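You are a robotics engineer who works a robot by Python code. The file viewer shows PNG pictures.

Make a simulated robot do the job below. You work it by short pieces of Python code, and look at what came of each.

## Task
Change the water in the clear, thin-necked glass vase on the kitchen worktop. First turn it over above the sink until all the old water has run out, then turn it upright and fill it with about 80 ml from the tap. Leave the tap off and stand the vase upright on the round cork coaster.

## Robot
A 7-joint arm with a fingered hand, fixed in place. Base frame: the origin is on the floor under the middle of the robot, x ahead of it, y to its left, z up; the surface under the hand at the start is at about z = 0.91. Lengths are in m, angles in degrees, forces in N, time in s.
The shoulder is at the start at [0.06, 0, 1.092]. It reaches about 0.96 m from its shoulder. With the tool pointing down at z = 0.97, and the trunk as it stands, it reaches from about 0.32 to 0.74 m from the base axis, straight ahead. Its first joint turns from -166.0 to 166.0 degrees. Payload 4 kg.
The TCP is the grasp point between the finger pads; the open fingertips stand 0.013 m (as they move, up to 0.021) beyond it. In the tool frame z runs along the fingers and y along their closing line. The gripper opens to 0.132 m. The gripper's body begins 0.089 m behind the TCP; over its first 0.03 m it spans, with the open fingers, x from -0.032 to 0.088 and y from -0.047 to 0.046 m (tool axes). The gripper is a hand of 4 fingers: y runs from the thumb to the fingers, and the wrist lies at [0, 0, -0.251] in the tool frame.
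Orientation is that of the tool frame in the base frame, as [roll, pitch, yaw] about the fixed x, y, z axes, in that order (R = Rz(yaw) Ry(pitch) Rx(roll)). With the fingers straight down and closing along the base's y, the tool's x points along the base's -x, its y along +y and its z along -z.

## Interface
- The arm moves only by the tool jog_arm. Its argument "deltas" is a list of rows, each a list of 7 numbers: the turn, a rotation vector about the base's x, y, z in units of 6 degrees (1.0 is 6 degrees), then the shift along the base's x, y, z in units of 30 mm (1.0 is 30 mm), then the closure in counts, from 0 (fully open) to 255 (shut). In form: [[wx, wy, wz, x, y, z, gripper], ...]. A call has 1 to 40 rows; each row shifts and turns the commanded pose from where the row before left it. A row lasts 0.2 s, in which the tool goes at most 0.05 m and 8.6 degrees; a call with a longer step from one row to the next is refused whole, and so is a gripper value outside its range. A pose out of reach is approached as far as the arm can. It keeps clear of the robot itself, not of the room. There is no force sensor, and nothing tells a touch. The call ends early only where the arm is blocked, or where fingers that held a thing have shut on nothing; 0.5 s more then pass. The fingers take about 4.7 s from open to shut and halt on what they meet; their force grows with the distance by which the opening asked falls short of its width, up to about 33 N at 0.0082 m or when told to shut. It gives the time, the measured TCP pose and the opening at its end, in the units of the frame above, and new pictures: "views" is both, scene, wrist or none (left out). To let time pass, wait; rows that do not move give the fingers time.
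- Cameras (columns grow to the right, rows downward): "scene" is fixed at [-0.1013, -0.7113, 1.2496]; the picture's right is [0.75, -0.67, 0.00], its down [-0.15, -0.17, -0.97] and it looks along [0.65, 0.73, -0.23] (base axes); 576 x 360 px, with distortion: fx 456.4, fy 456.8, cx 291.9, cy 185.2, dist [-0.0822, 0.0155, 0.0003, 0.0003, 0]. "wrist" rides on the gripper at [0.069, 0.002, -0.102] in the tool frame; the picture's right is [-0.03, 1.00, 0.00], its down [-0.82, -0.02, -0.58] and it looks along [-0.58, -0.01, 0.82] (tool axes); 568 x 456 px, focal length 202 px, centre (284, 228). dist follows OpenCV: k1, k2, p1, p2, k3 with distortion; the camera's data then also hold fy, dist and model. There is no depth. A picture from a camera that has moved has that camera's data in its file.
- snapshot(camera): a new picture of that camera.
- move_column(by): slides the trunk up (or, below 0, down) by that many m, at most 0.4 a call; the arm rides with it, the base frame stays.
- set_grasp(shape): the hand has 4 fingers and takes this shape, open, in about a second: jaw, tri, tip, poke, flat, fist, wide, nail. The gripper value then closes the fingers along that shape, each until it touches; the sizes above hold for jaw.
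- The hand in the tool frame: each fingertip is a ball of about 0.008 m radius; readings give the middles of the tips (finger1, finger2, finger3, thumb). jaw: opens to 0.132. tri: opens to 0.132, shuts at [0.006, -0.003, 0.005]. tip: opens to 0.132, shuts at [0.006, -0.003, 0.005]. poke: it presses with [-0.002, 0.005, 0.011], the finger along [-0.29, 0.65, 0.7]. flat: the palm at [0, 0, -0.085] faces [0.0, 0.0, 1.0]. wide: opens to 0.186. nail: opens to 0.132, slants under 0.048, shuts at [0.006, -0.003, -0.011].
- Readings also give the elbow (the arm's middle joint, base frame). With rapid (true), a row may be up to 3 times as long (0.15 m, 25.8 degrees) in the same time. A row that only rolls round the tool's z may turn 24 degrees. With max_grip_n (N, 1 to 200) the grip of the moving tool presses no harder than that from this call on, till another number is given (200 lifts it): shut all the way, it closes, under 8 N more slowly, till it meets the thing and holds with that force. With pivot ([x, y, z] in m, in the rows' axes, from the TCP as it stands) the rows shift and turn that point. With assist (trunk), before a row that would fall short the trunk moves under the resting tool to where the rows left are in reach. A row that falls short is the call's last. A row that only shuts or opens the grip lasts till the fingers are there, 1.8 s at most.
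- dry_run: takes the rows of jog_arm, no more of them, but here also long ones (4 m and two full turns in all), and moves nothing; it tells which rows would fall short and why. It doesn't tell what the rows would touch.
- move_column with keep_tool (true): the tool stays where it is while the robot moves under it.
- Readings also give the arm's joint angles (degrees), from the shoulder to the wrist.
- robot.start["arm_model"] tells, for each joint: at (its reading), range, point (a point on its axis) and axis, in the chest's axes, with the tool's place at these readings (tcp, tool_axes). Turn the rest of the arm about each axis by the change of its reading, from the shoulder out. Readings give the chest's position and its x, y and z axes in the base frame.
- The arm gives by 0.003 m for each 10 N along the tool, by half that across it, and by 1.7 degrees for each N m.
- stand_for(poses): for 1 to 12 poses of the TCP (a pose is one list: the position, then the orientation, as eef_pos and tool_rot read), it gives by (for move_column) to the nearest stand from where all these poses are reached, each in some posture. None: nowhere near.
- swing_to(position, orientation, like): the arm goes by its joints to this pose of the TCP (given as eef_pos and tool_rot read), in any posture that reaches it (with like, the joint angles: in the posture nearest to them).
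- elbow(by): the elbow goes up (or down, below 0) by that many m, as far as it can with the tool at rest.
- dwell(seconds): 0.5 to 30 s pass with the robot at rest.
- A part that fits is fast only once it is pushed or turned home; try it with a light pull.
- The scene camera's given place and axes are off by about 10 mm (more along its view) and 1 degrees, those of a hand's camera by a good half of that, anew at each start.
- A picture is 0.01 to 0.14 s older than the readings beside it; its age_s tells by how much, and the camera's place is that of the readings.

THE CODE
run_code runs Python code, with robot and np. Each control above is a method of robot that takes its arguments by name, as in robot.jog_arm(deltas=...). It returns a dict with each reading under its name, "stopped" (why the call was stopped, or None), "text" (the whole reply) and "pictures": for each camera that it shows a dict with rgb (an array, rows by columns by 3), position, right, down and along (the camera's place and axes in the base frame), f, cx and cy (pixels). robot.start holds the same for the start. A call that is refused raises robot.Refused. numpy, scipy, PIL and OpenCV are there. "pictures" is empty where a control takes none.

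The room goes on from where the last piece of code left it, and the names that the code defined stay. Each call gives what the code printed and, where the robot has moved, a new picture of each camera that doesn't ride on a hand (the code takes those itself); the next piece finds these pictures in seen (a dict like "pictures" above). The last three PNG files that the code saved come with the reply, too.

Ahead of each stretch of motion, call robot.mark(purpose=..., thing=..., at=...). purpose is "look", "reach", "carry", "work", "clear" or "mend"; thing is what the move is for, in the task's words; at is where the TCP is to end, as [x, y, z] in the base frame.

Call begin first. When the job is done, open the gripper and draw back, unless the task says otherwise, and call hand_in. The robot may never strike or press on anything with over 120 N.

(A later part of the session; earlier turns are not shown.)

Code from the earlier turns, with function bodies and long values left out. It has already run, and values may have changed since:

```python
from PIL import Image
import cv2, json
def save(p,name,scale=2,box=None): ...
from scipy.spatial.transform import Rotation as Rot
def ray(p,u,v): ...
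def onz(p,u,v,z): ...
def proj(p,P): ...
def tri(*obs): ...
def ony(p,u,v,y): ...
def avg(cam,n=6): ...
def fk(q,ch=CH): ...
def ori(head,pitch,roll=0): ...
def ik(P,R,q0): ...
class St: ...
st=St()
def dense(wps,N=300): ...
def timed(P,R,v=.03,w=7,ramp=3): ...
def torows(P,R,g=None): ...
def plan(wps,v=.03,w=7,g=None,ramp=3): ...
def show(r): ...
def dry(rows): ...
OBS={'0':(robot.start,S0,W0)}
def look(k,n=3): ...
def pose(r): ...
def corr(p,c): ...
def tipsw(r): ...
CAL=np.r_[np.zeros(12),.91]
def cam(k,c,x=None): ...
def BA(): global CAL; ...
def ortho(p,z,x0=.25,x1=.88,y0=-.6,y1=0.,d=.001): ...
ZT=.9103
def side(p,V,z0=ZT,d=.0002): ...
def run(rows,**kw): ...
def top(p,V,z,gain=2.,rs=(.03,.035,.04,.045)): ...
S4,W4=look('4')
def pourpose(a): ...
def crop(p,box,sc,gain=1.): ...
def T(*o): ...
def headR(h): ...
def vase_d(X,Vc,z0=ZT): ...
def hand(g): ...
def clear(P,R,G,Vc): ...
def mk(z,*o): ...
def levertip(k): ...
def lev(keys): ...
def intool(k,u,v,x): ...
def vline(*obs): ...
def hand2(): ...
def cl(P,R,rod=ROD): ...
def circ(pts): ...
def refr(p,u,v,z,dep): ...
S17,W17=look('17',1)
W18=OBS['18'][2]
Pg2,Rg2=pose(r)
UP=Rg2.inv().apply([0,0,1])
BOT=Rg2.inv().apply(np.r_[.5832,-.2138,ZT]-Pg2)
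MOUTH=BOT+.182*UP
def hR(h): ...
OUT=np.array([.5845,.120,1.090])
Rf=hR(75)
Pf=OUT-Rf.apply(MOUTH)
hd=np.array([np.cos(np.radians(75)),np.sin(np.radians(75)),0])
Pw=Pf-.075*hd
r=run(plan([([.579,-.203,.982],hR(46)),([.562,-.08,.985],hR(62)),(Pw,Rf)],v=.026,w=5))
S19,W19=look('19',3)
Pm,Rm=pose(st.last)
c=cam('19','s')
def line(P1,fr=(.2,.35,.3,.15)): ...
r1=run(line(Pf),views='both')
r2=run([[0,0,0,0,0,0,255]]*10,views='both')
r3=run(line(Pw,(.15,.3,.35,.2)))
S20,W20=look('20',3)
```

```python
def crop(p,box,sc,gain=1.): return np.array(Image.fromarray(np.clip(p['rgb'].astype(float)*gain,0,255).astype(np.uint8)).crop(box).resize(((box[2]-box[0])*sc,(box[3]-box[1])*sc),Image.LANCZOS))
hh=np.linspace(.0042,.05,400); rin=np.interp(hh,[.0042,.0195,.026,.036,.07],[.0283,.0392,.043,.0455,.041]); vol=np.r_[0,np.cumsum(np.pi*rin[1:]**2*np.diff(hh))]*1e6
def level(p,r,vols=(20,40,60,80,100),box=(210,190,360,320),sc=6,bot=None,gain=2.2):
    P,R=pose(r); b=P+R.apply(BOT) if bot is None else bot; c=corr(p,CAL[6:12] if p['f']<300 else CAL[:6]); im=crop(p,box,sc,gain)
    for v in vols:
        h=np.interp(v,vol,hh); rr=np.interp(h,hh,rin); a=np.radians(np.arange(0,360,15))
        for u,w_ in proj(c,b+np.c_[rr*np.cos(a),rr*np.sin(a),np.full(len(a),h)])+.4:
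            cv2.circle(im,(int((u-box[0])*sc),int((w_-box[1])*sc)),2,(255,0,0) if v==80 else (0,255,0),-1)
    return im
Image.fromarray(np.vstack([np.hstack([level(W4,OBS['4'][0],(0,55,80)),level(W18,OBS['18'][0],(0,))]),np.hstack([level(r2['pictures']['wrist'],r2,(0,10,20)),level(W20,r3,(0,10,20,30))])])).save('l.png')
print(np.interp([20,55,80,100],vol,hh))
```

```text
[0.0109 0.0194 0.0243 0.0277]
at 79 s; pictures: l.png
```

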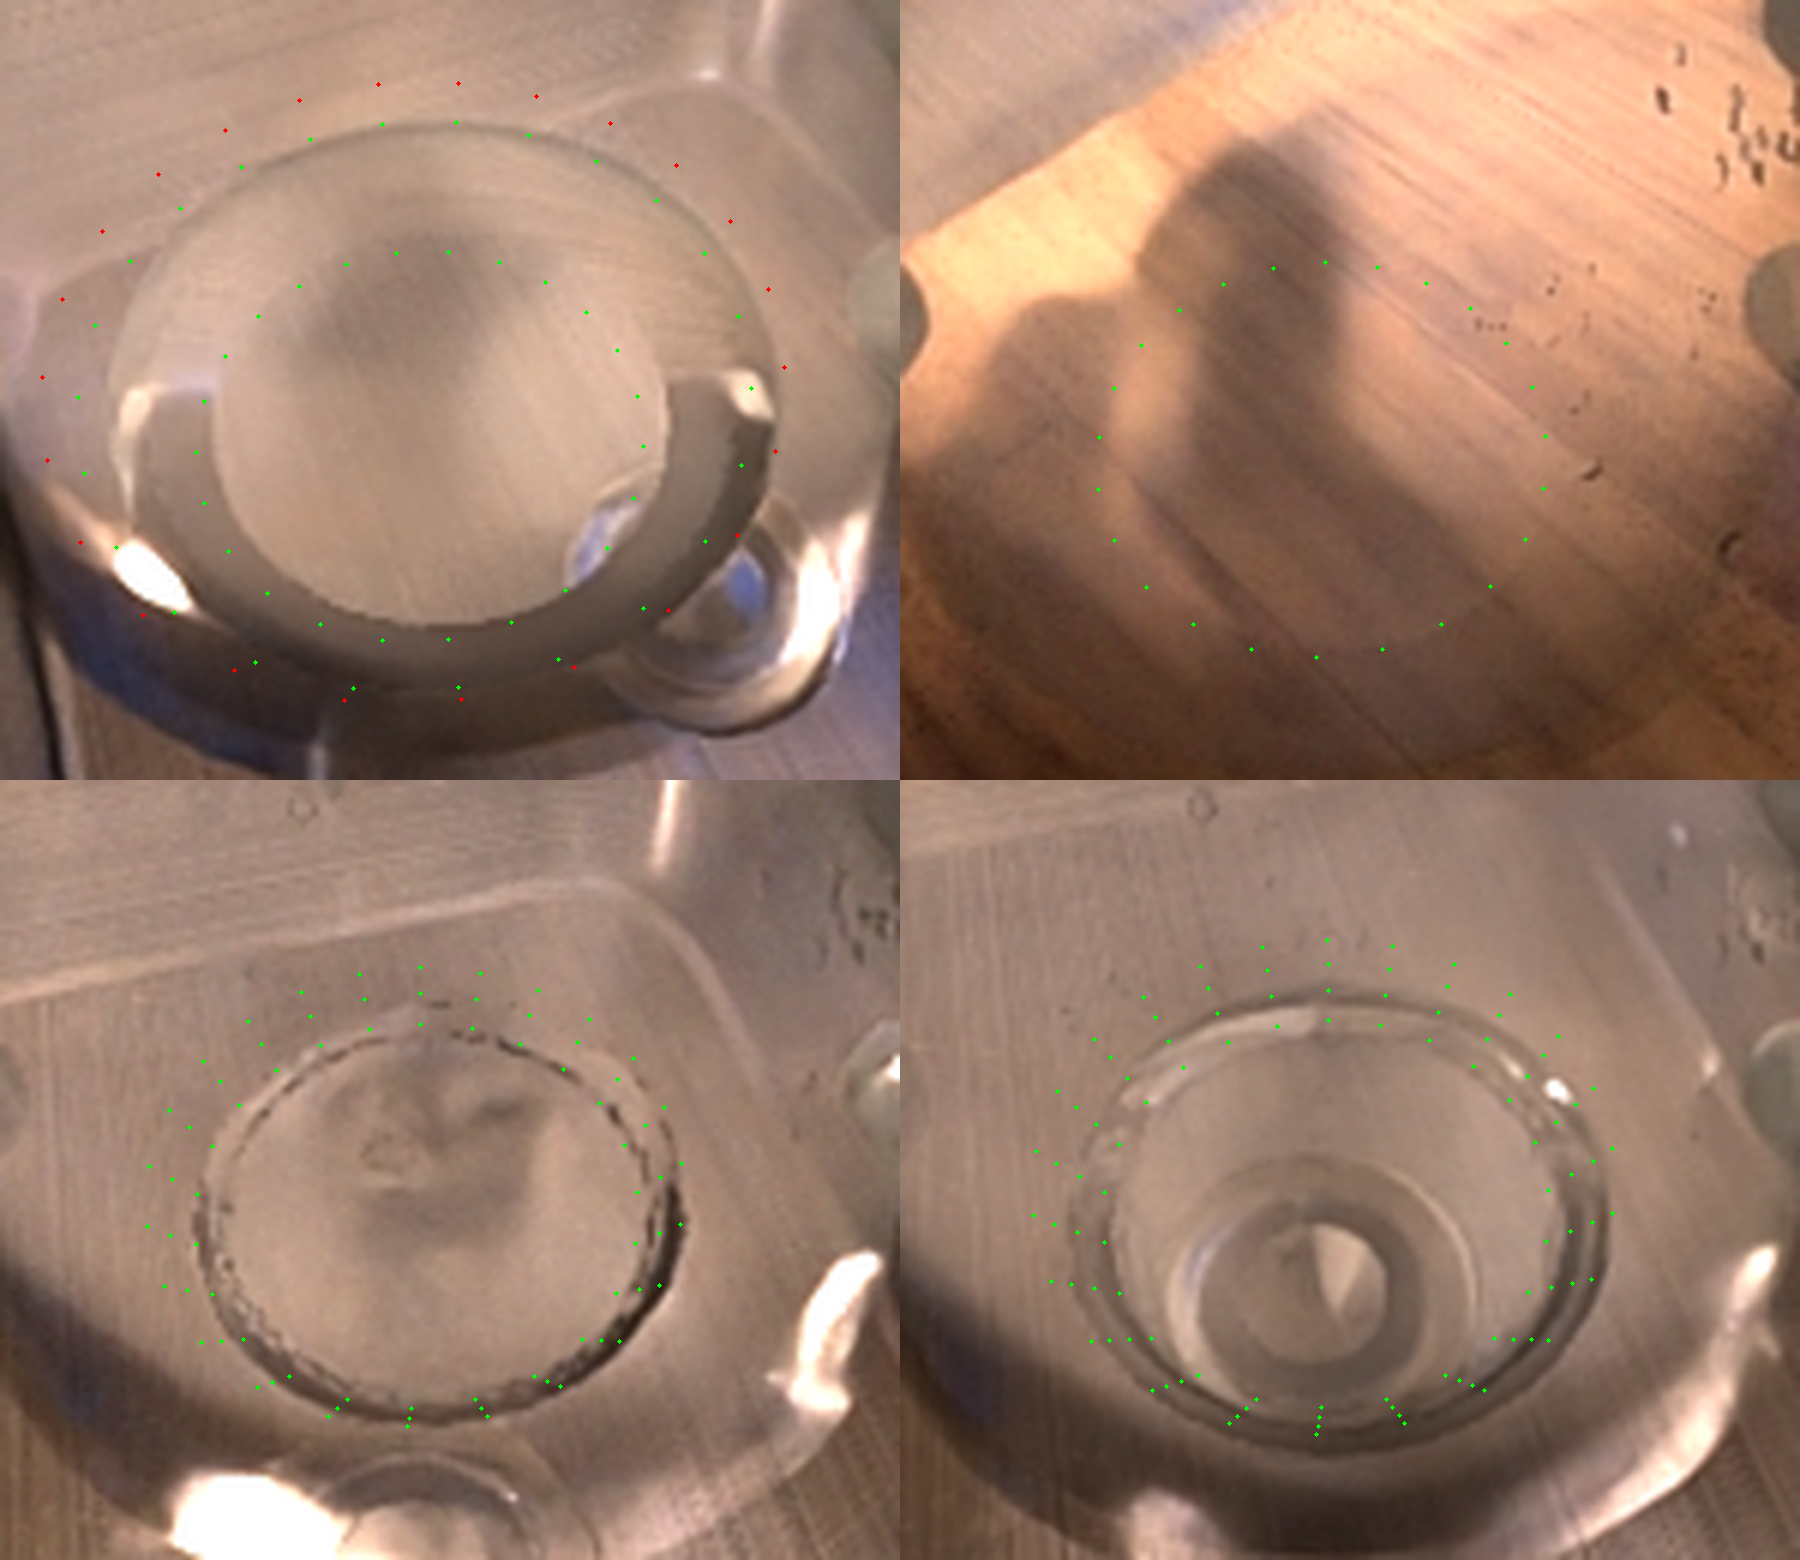

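```python
W21=avg('wrist',1)
BOT=BOT+np.array([0,.0022,0])
robot.mark(purpose='work',thing='glass vase: fill under the tap to 80 ml',at=[float(x) for x in Pf])
F=[run(line(Pf-[.001,.002,0]),views='wrist')]
while F[-1]['time_s']-F[0]['time_s']<4.6:
    F.append(robot.jog_arm(deltas=[[0,0,0,0,0,0,255]]*2,views='wrist'))
print([f['time_s'] for f in F],[f['pictures']['wrist']['age_s'] for f in F]); st.last=F[-1]
ims=[level(W21,r3,(0,20,40,60),sc=5)]+[level(f['pictures']['wrist'],f,(0,20,40,60),sc=5) for f in F]
ims=ims[:8]+[ims[0]*0]*(8-len(ims))
Image.fromarray(np.vstack([np.hstack(ims[:2]),np.hstack(ims[2:4])])).save('l.png')
Image.fromarray(np.vstack([np.hstack(ims[4:6]),np.hstack(ims[6:8])])).save('l2.png')
```

```text
t None
{'time_s': 84.5, 'stopped': None, 'eef_pos': [0.5859, 0.1167, 0.9545], 'tool_rot': [178.8, -75.8, 76.6], 'grip_width': 0.0877, 'joint angles': [27.4, 51.3, 17.1, 105.6, 76.2, 65.9, -63.0], 'chest position': [0.0005, 0.0005, 1.0914]}
err [0.0036 0.0003 0.0011] [ 0.12  0.07 -0.01]
[84.5, 85.5, 86.5, 87.5, 88.5, 89.5] [0.105, 0.094, 0.094, 0.104, 0.094, 0.094]
at 90 s; pictures: scene, l.png, l2.png
```

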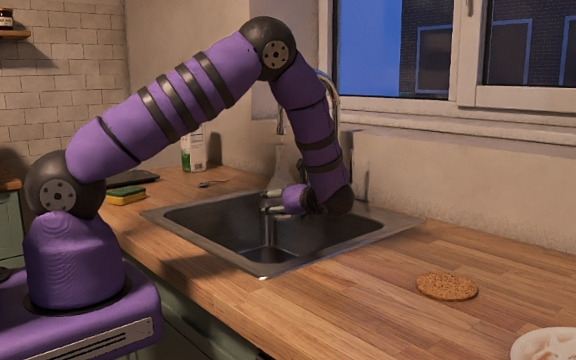

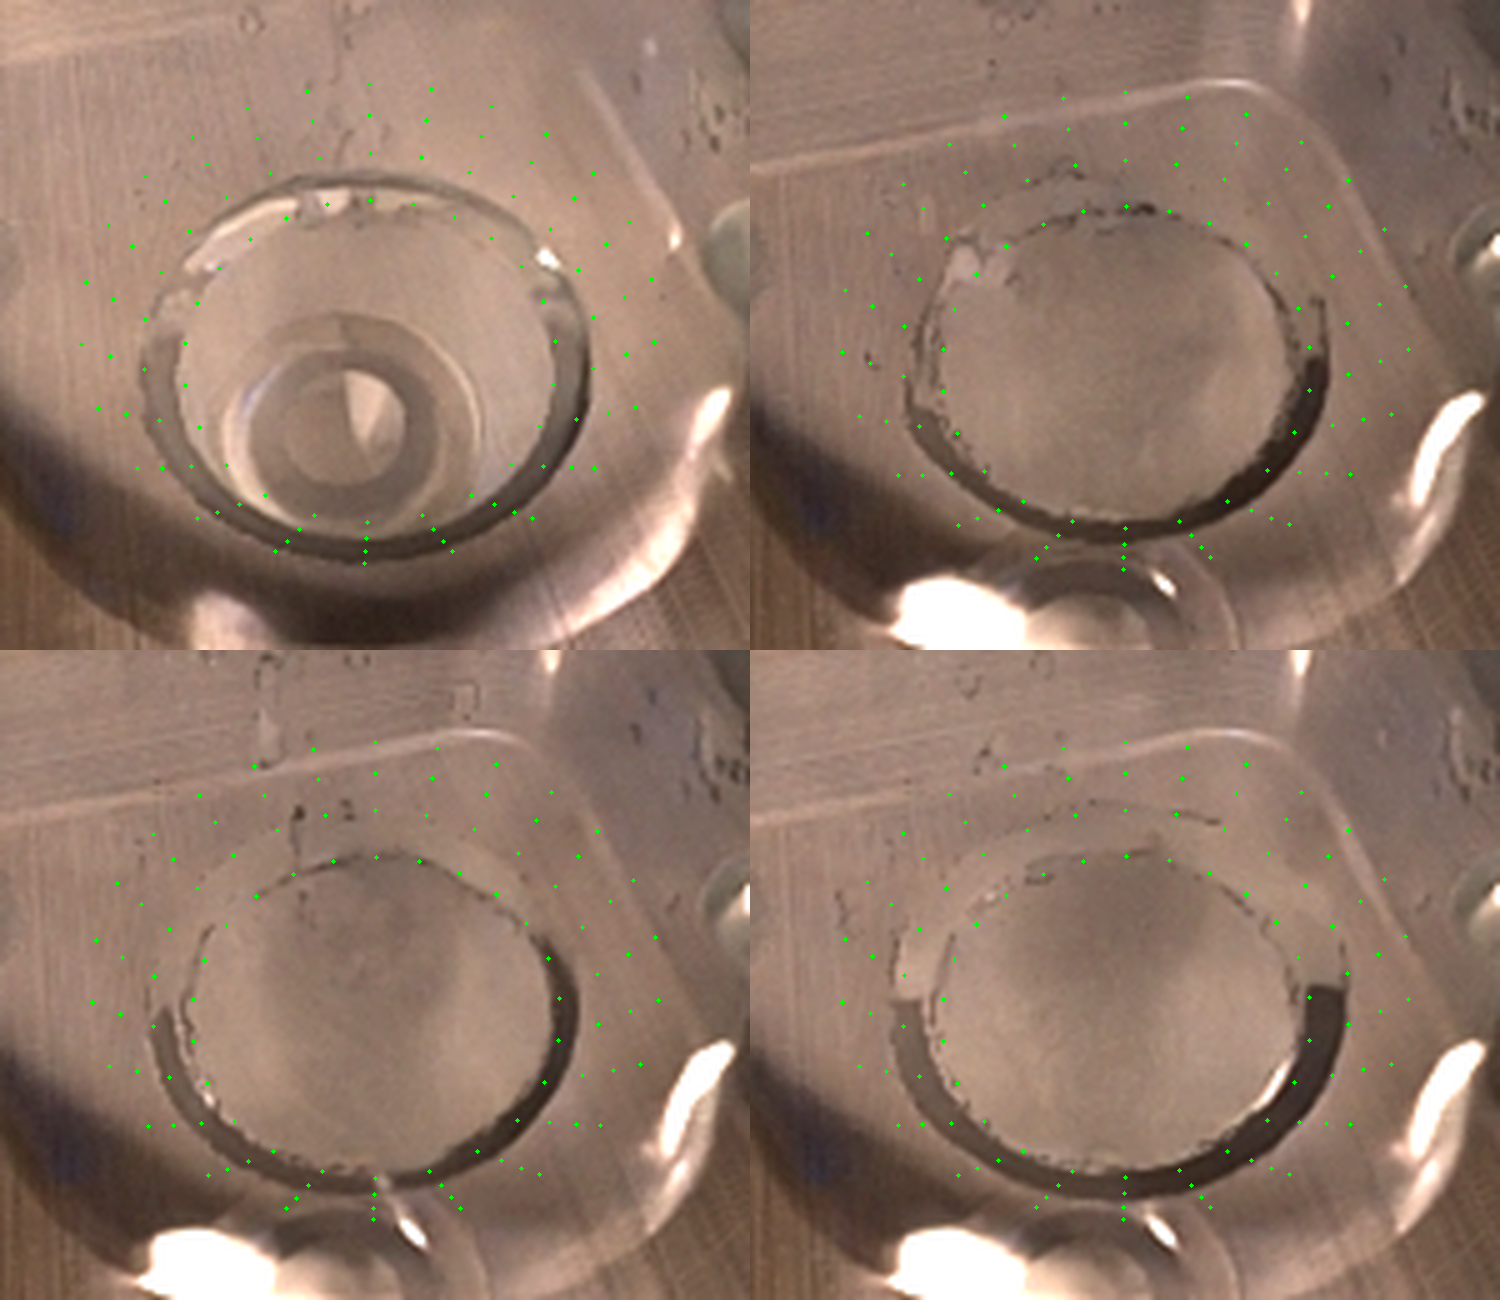

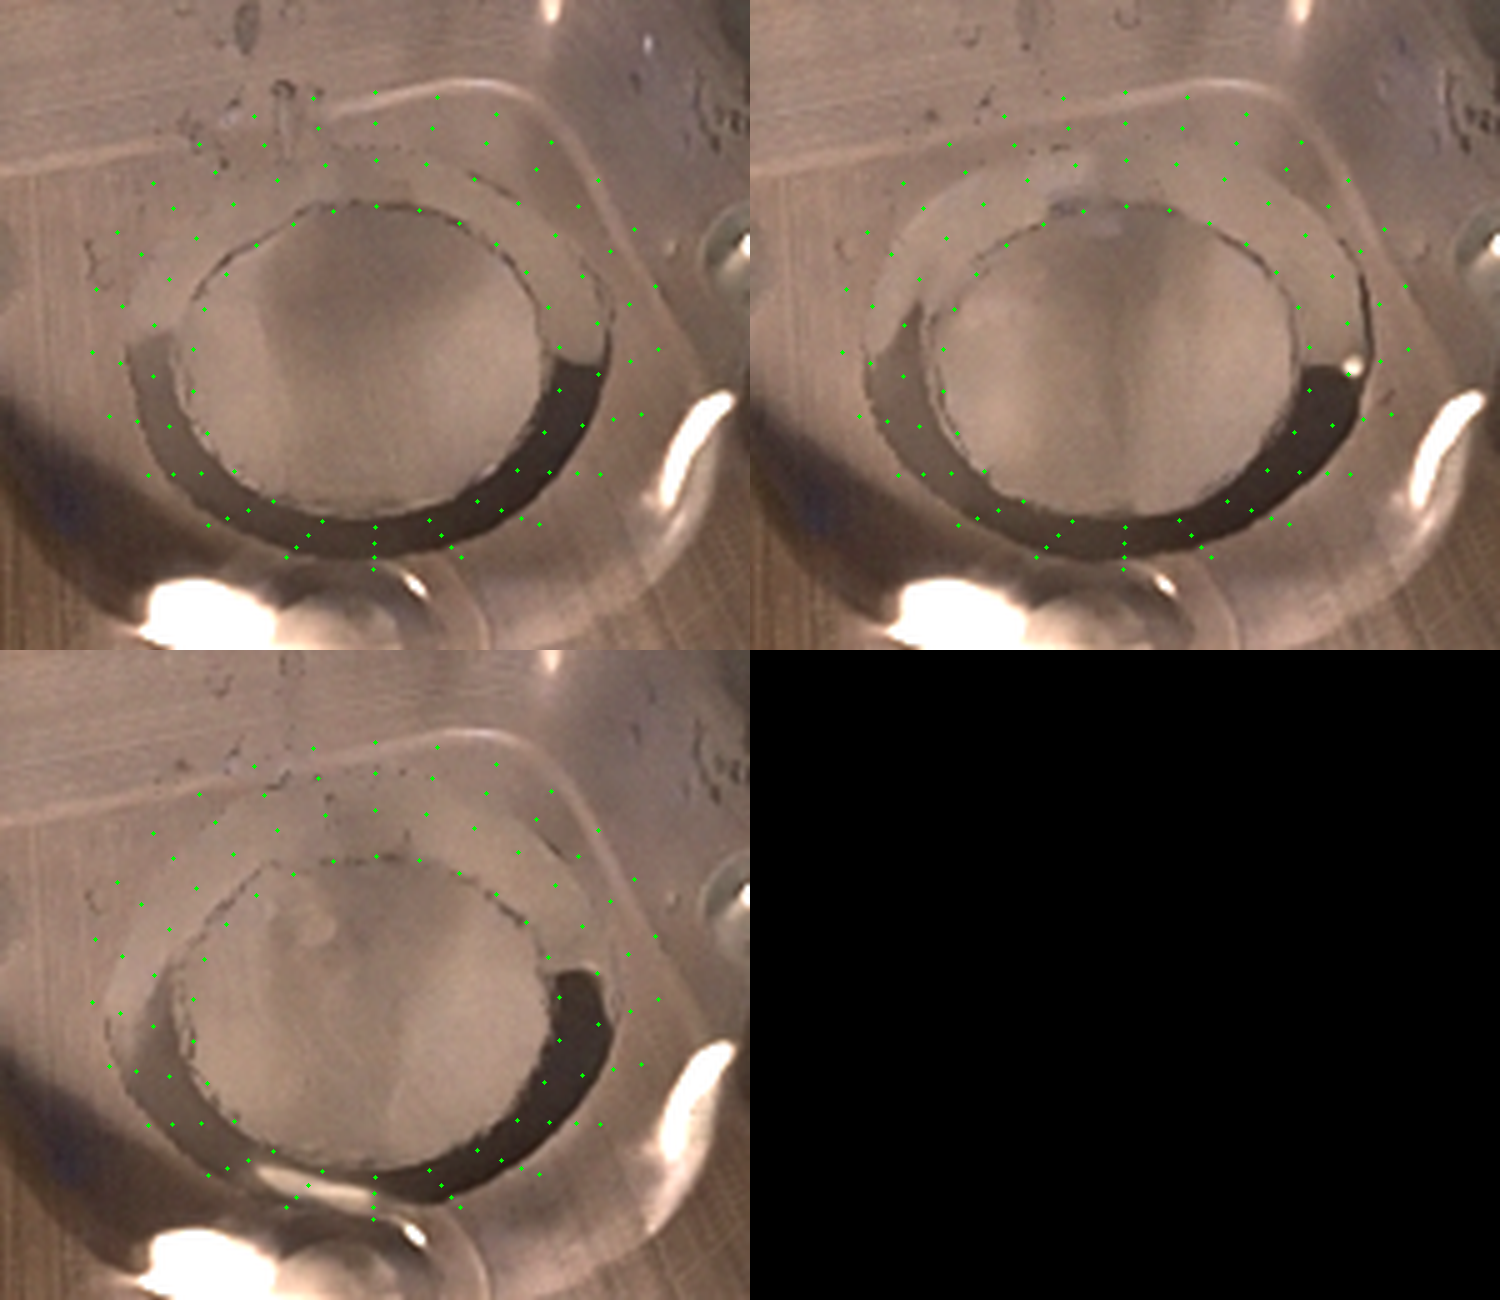

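```python
r4=run(line(Pw,(.15,.3,.35,.2)))
S22,W22=look('22',2)
Image.fromarray(np.hstack([level(W4,OBS['4'][0],(0,55,80),box=(200,180,370,320),sc=5),level(W22,r4,(0,60,80,100),box=(200,180,370,320),sc=5)])).save('l.png')
```

```text
{'time_s': 94.9, 'stopped': None, 'eef_pos': [0.5671, 0.0448, 0.9504], 'tool_rot': [178.9, -75.8, 76.5], 'grip_width': 0.0877, 'joint angles': [33.6, 51.6, 13.6, 104.2, 69.5, 72.3, -62.5], 'chest position': [0.0007, 0.0005, 1.0914]}
err [ 0.0032 -0.0012 -0.003 ] [ 0.13  0.1  -0.02]
t None
t None
at 95 s; pictures: scene, s.png, w.png, l.png
```

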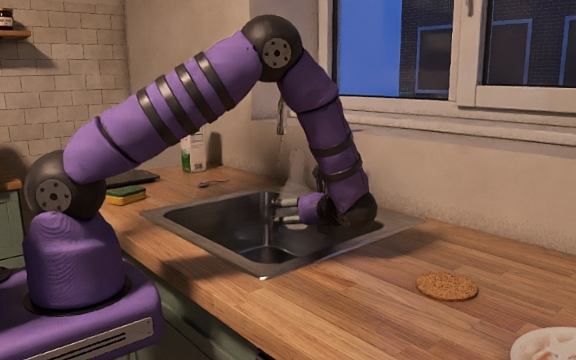

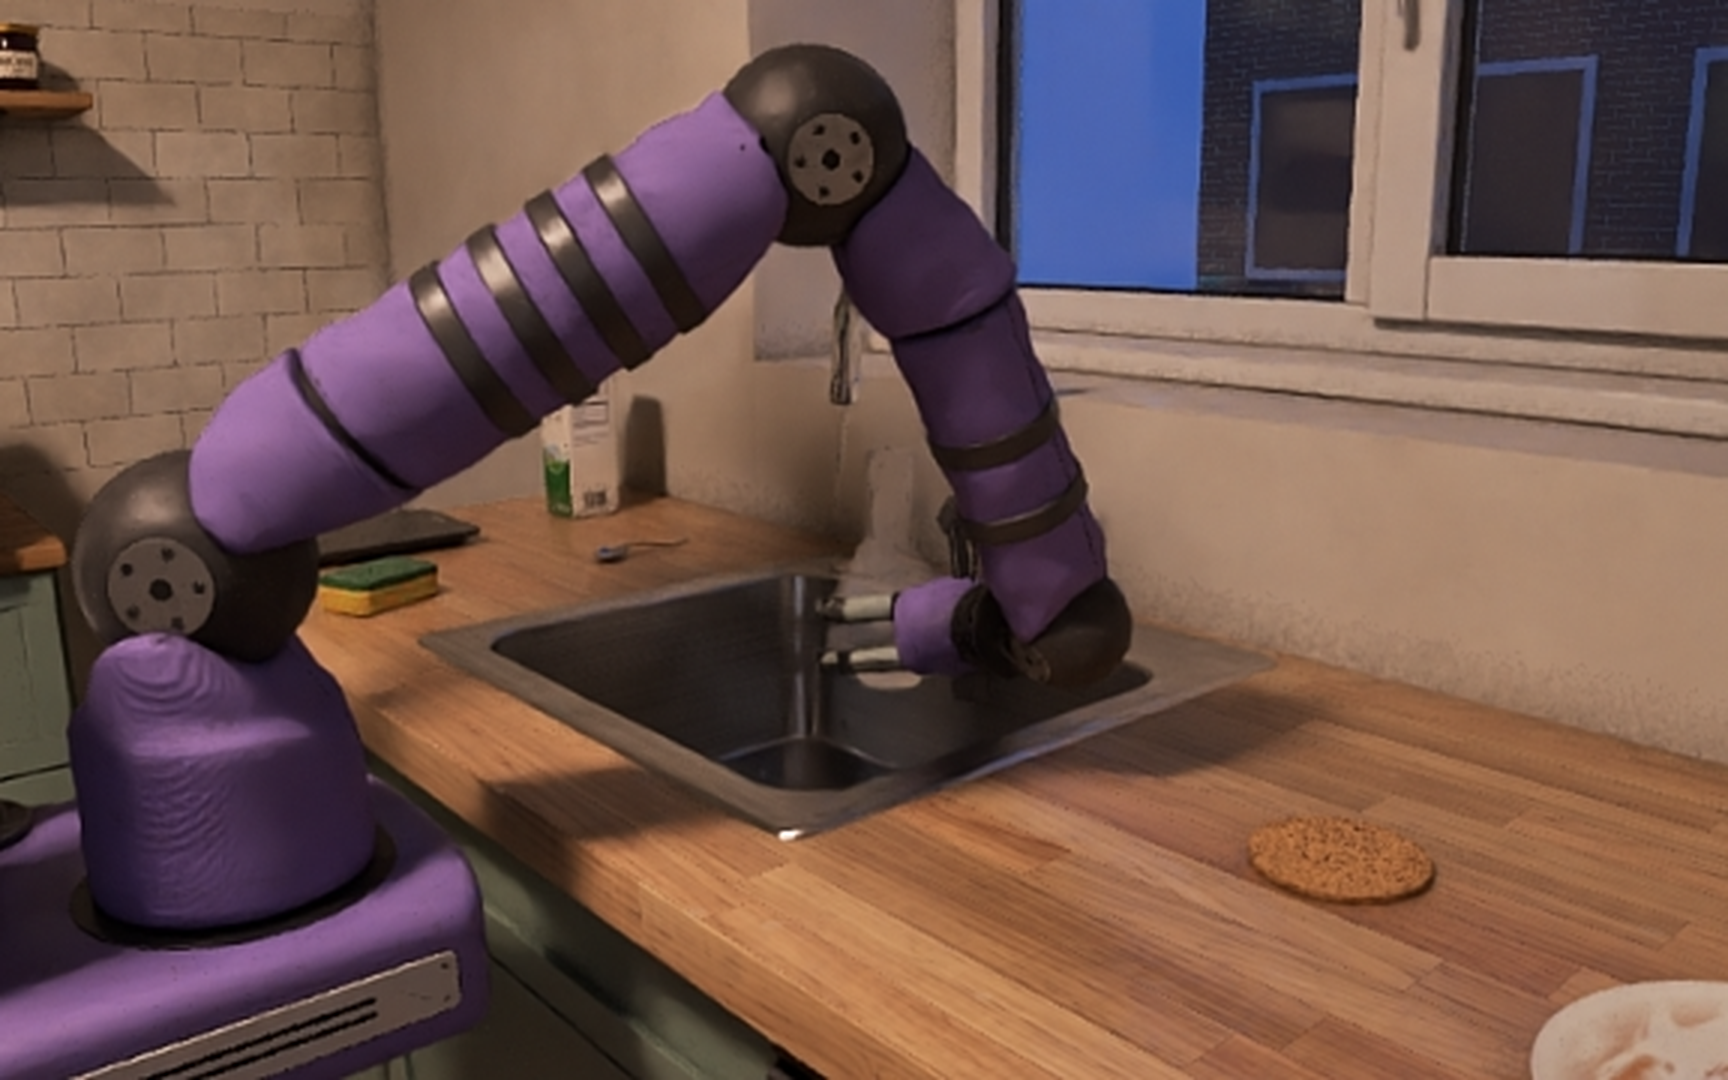

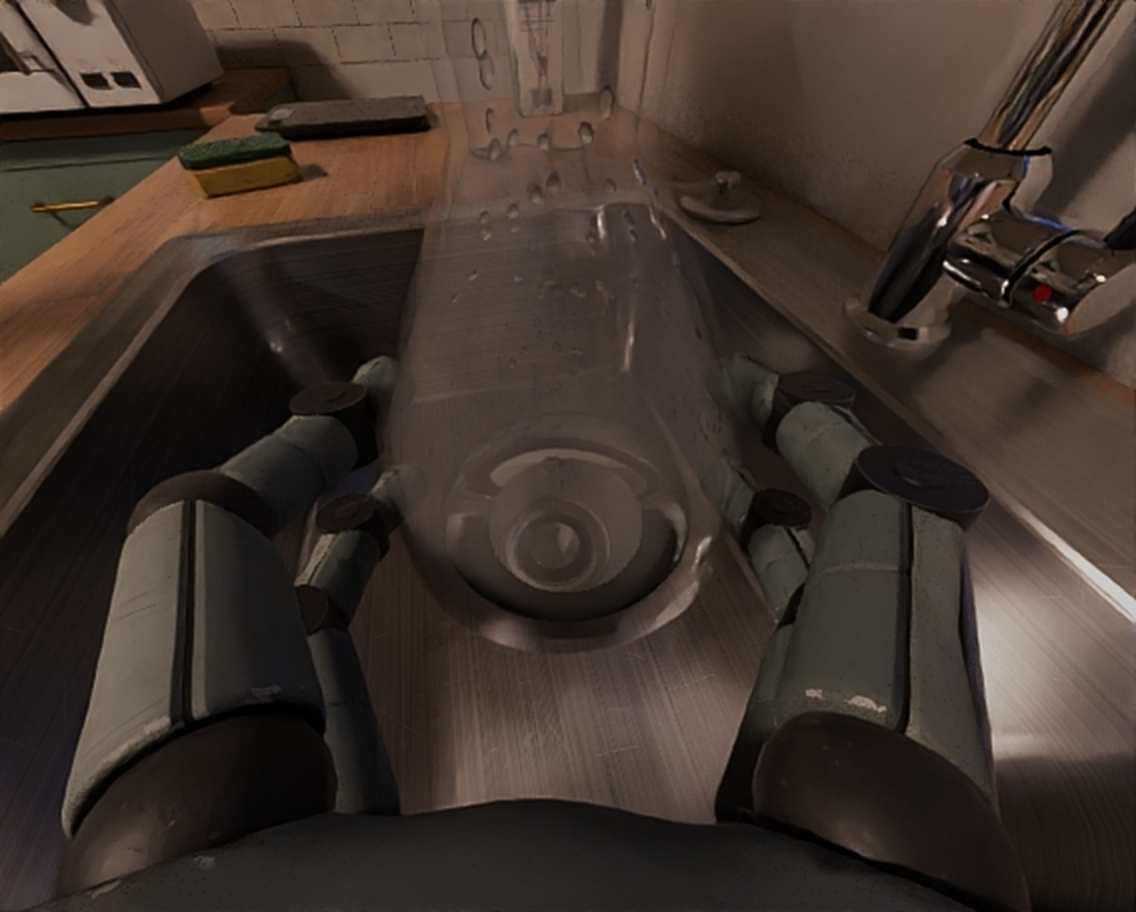

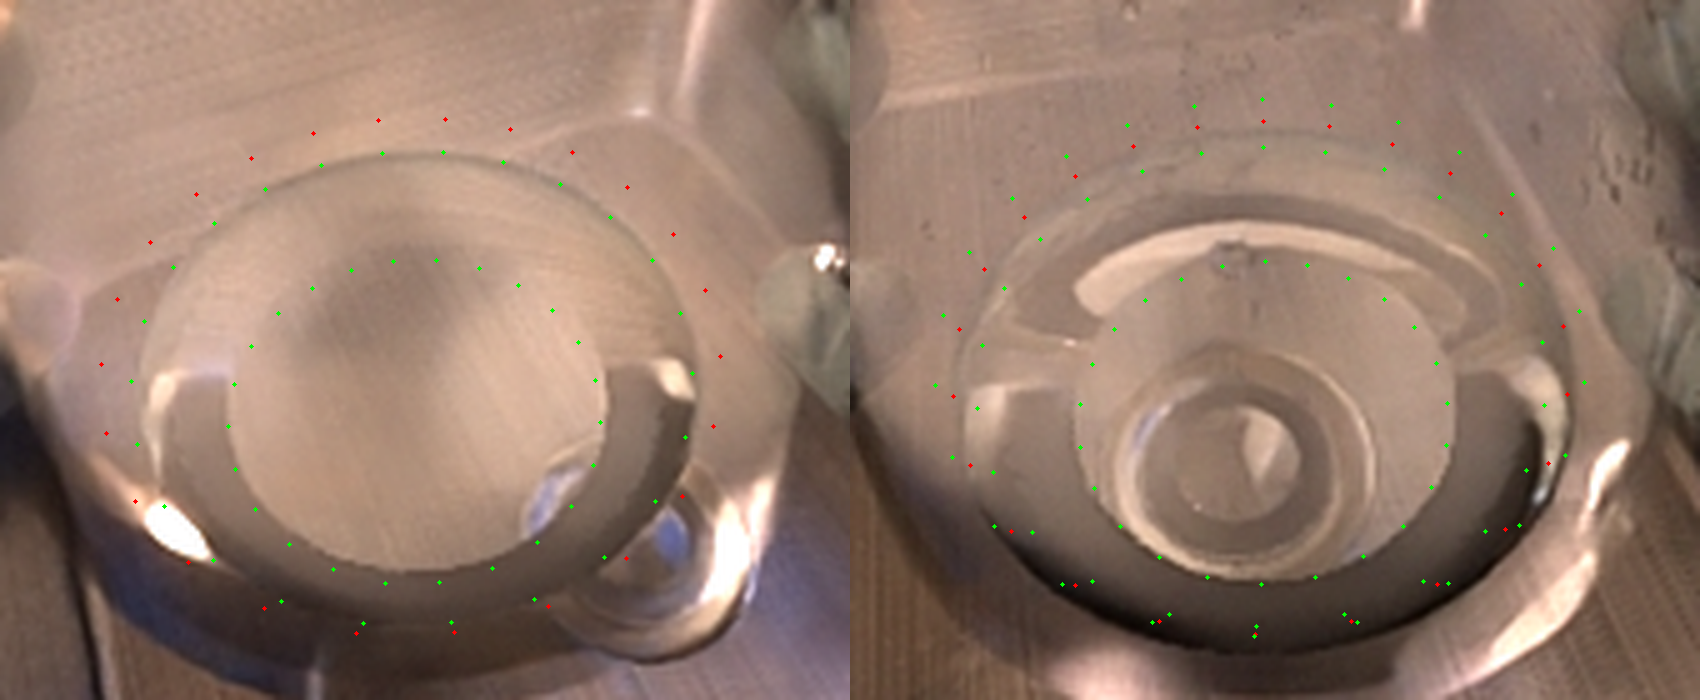

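```python
W22b=avg('wrist',1)
Image.fromarray(level(W22b,r4,(0,60,80,100),box=(200,180,370,320),sc=5)).save('l.png')
CO=np.array([.5287,-.3698]); Rc=hR(38); BOT=BOT+Rg2.inv().apply([-.001,-.001,0])
Pc=np.r_[CO,ZT+.005]-Rc.apply(BOT); print(Pc)
robot.mark(purpose='carry',thing='glass vase, onto the cork coaster',at=[float(x) for x in Pc])
r=run(plan([([.556,-.03,.985],hR(68)),([.535,-.27,.995],hR(46)),(Pc+[0,0,.012],Rc)],v=.024,w=5))
S23,W23=look('23',1)
Image.fromarray(np.hstack([top(cam(k,c),CO,.9155,g,(.05,)) for k,c,g in (('0','s',1.2),('0','w',1.2),('23','w',2.5))])).save('o.png')
Pm,Rm=pose(r); print(Pm+Rm.apply(BOT))
Image.fromarray(np.hstack([level(W22b,r4,(0,60,80,100),box=(200,180,370,320),sc=5),level(W23,r,(0,60,80,100),box=(200,180,370,320),sc=5)])).save('l.png')
```

```text
t None
[ 0.5266 -0.3678  0.9607]
{'time_s': 104.2, 'stopped': None, 'eef_pos': [0.5276, -0.3676, 0.9724], 'tool_rot': [178.6, -75.5, 39.7], 'grip_width': 0.0879, 'joint angles': [62.3, 58.7, 0.7, 78.5, 72.5, 85.8, -48.2], 'chest position': [0.0004, -0.0012, 1.0929]}
err [ 0.001   0.0002 -0.0003] [-0.09  0.19 -0.11]
t None
t None
[ 0.5296 -0.3697  0.927 ]
at 104 s; pictures: scene, w.png, o.png, l.png
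```

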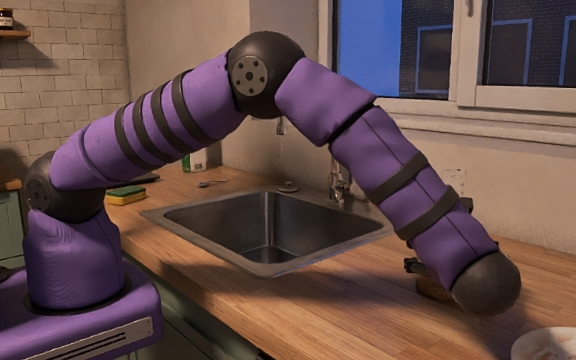

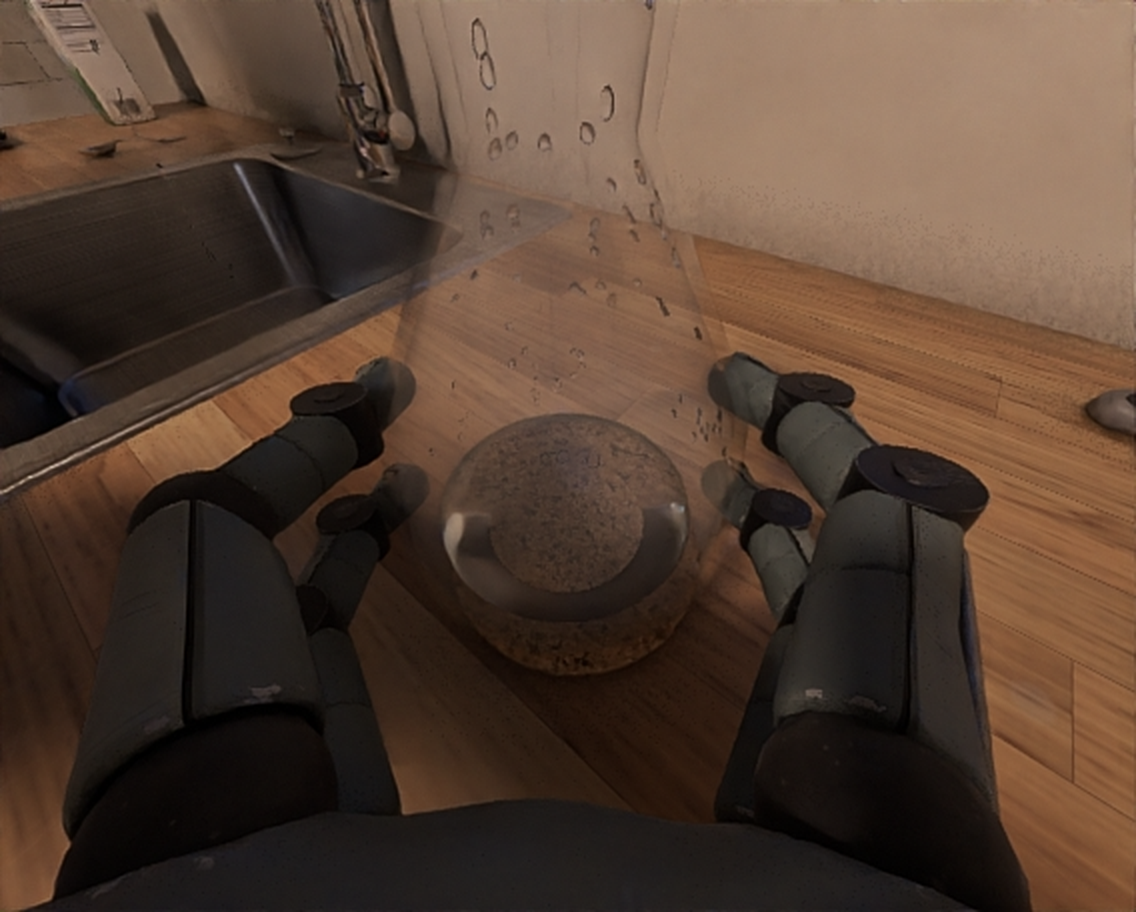

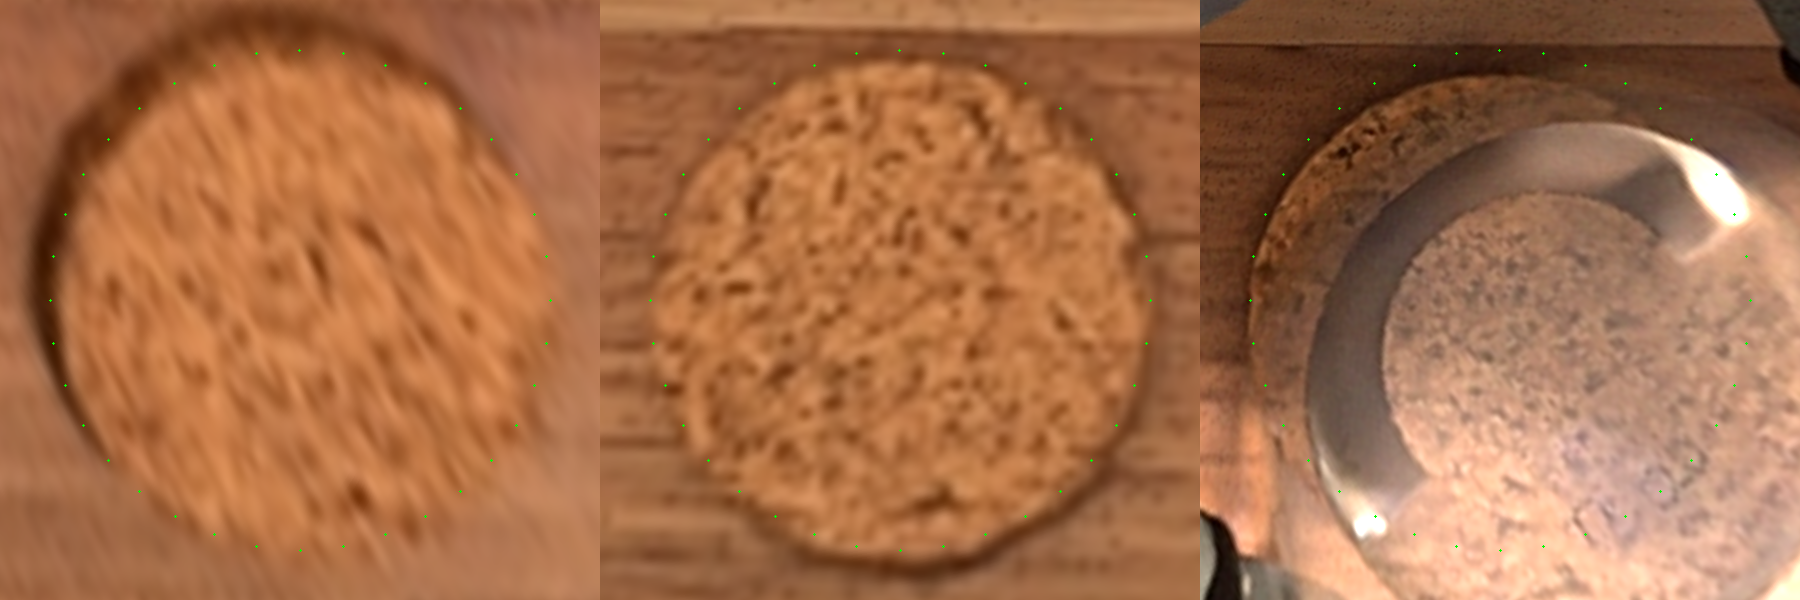

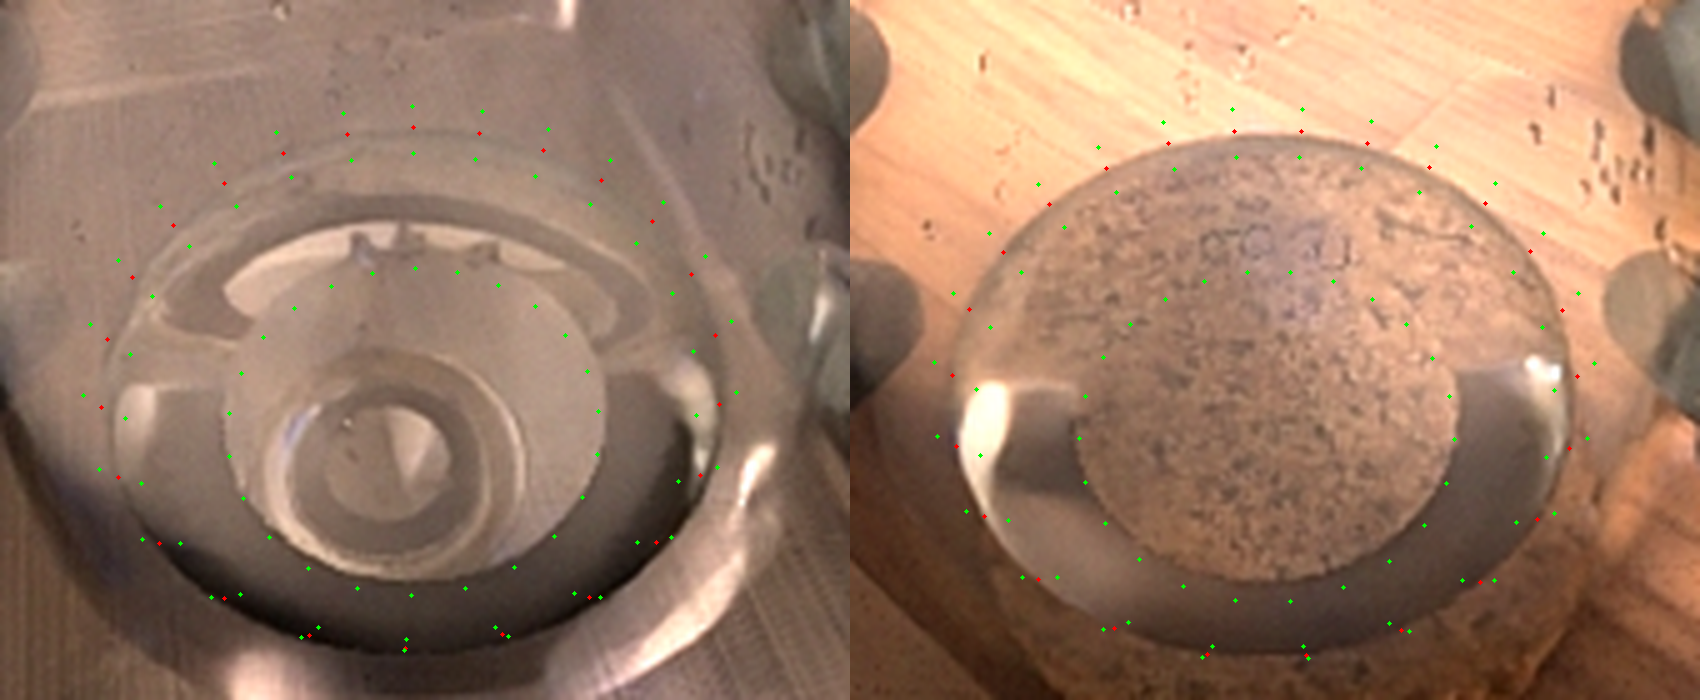

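```python
r=run(plan([(st.P+[.002,0,-.0145],st.R)],v=.004,ramp=1))
Pm,Rm=pose(r); b=Pm+Rm.apply(BOT); print('bottom',b); V3=b[:2]
assert b[2]<.9165
robot.mark(purpose='clear',thing='glass vase',at=[float(x) for x in st.P])
r=run([[0,0,0,0,0,0,0]])
S24,W24=look('24',1)
R3=ori(22,14); GR=np.array([-.018,0,.005+.0102]); RODc=np.array([.7855,.0588,1.048]); Pcl=RODc-R3.apply(GR); pre3=Pcl-[.04,.004,0]
wps=[([st.P[0]-.016,st.P[1]-.012,1.07],hR(37)),([.535,-.335,1.165],hR(35)),([.63,-.12,1.15],ori(27,14)),([.70,.025,1.08],ori(22.5,14)),(pre3,R3)]
P,R=timed(*dense(wps),.03,6); n=len(P); G=np.clip((np.arange(n)-4)*13,0,252)
print(clear(P,R,G,V3)); rows=torows(P,R,G); print(n,Pcl,G)
```

```text
{'time_s': 110.0, 'stopped': None, 'eef_pos': [0.5299, -0.3676, 0.9605], 'tool_rot': [178.3, -75.7, 39.8], 'grip_width': 0.0878, 'joint angles': [61.5, 60.2, -0.5, 77.7, 73.5, 86.2, -49.1], 'chest position': [-0.0, -0.0012, 1.0929]}
err [0.0013 0.0002 0.0023] [-0.02 -0.02 -0.3 ]
bottom [ 0.532  -0.3696  0.9151]
{'time_s': 111.6, 'stopped': None, 'eef_pos': [0.5304, -0.3679, 0.9584], 'tool_rot': [178.3, -75.6, 39.9], 'grip_width': 0.1308, 'joint angles': [61.4, 60.4, -0.5, 77.7, 73.5, 86.0, -49.2], 'chest position': [0.0003, -0.0012, 1.0928]}
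err [ 0.0018 -0.0001  0.0002] [-0.08  0.06 -0.2 ]
t None
t None
[0.015 0.018 0.023 0.036 0.045 0.042 0.033 0.039 0.051 0.05  0.053 0.055 0.068 0.087 0.106 0.126 0.143 0.154 0.166 0.18  0.195 0.213 0.231 0.244 0.252 0.255]
26 [0.7759 0.0549 1.0691] [  0   0   0   0   0  13  26  39  52  65  78  91 104 117 130 143 156 169 182 195 208 221 234 247 252 252]
at 112 s; pictures: scene, s.png, w.png
```

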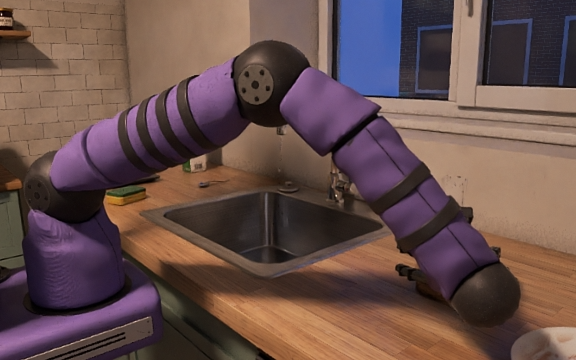

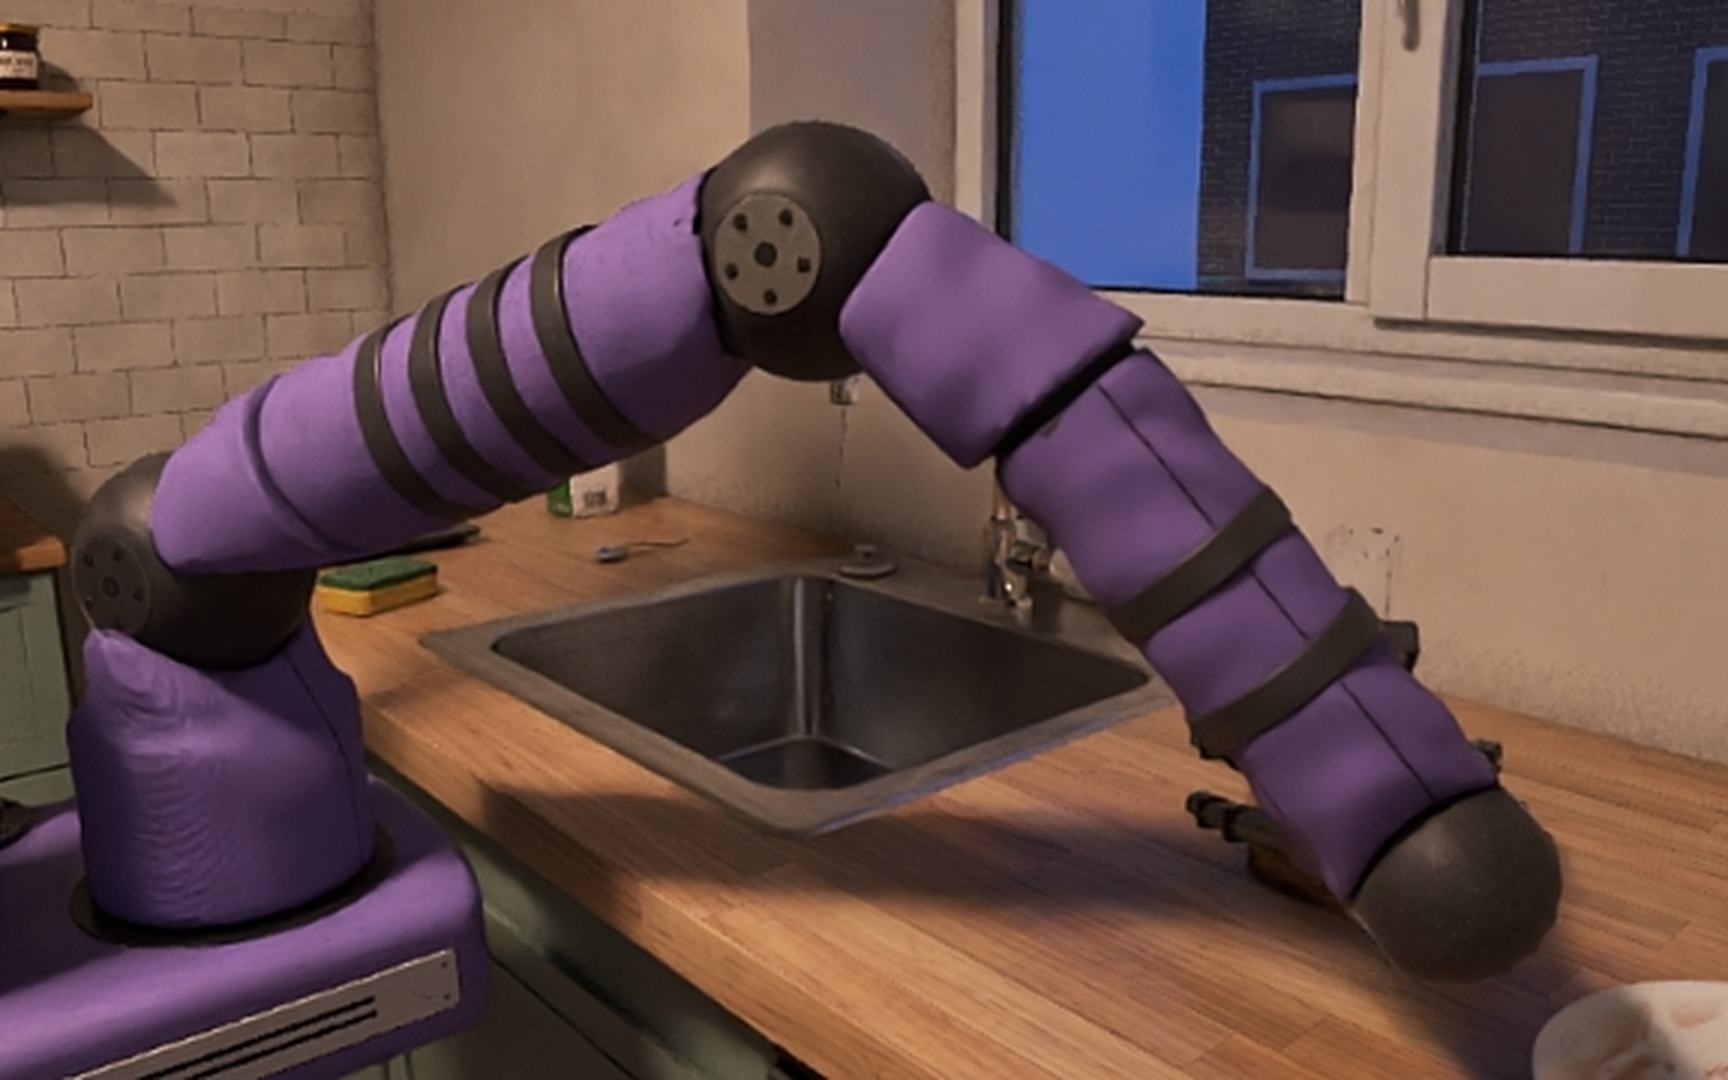

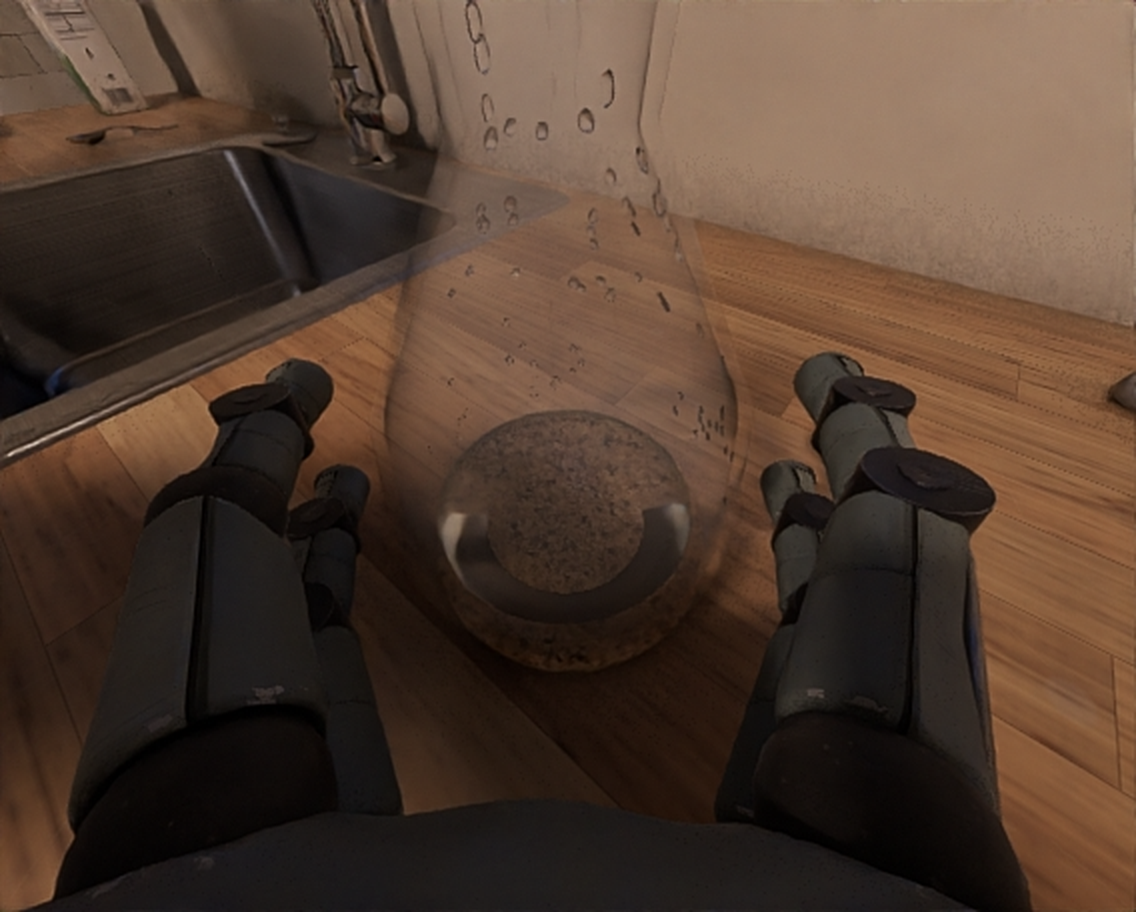

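```python
robot.mark(purpose='reach',thing='tap lever',at=[float(x) for x in Pcl])
r=run(rows); print(r['fingertips'],tipsw(r))
S25,W25=look('25',1)
Image.fromarray(lev(['10','16','25'])).save('o.png')
```

```text
{'time_s': 117.7, 'stopped': None, 'eef_pos': [0.7366, 0.0517, 1.0719], 'tool_rot': [-180.0, -75.9, 22.1], 'grip_width': 0.0, 'joint angles': [16.7, 33.8, 14.8, 111.9, 143.5, 41.6, -76.6], 'chest position': [0.0002, -0.001, 1.0928]}
err [0.0007 0.0008 0.0028] [-0.04  0.09  0.1 ]
[[0.0174, 0.0081, 0.0049], [-0.0181, 0.0068, 0.0057], [-0.0181, -0.006, 0.0065], [0.0189, -0.0059, 0.0047]] [[0.748  0.0476 1.0876]
 [0.7402 0.0458 1.053 ]
 [0.7361 0.058  1.0528]
 [0.7429 0.0606 1.0891]]
t None
t None
at 118 s; pictures: scene, s.png, w.png, o.png
```

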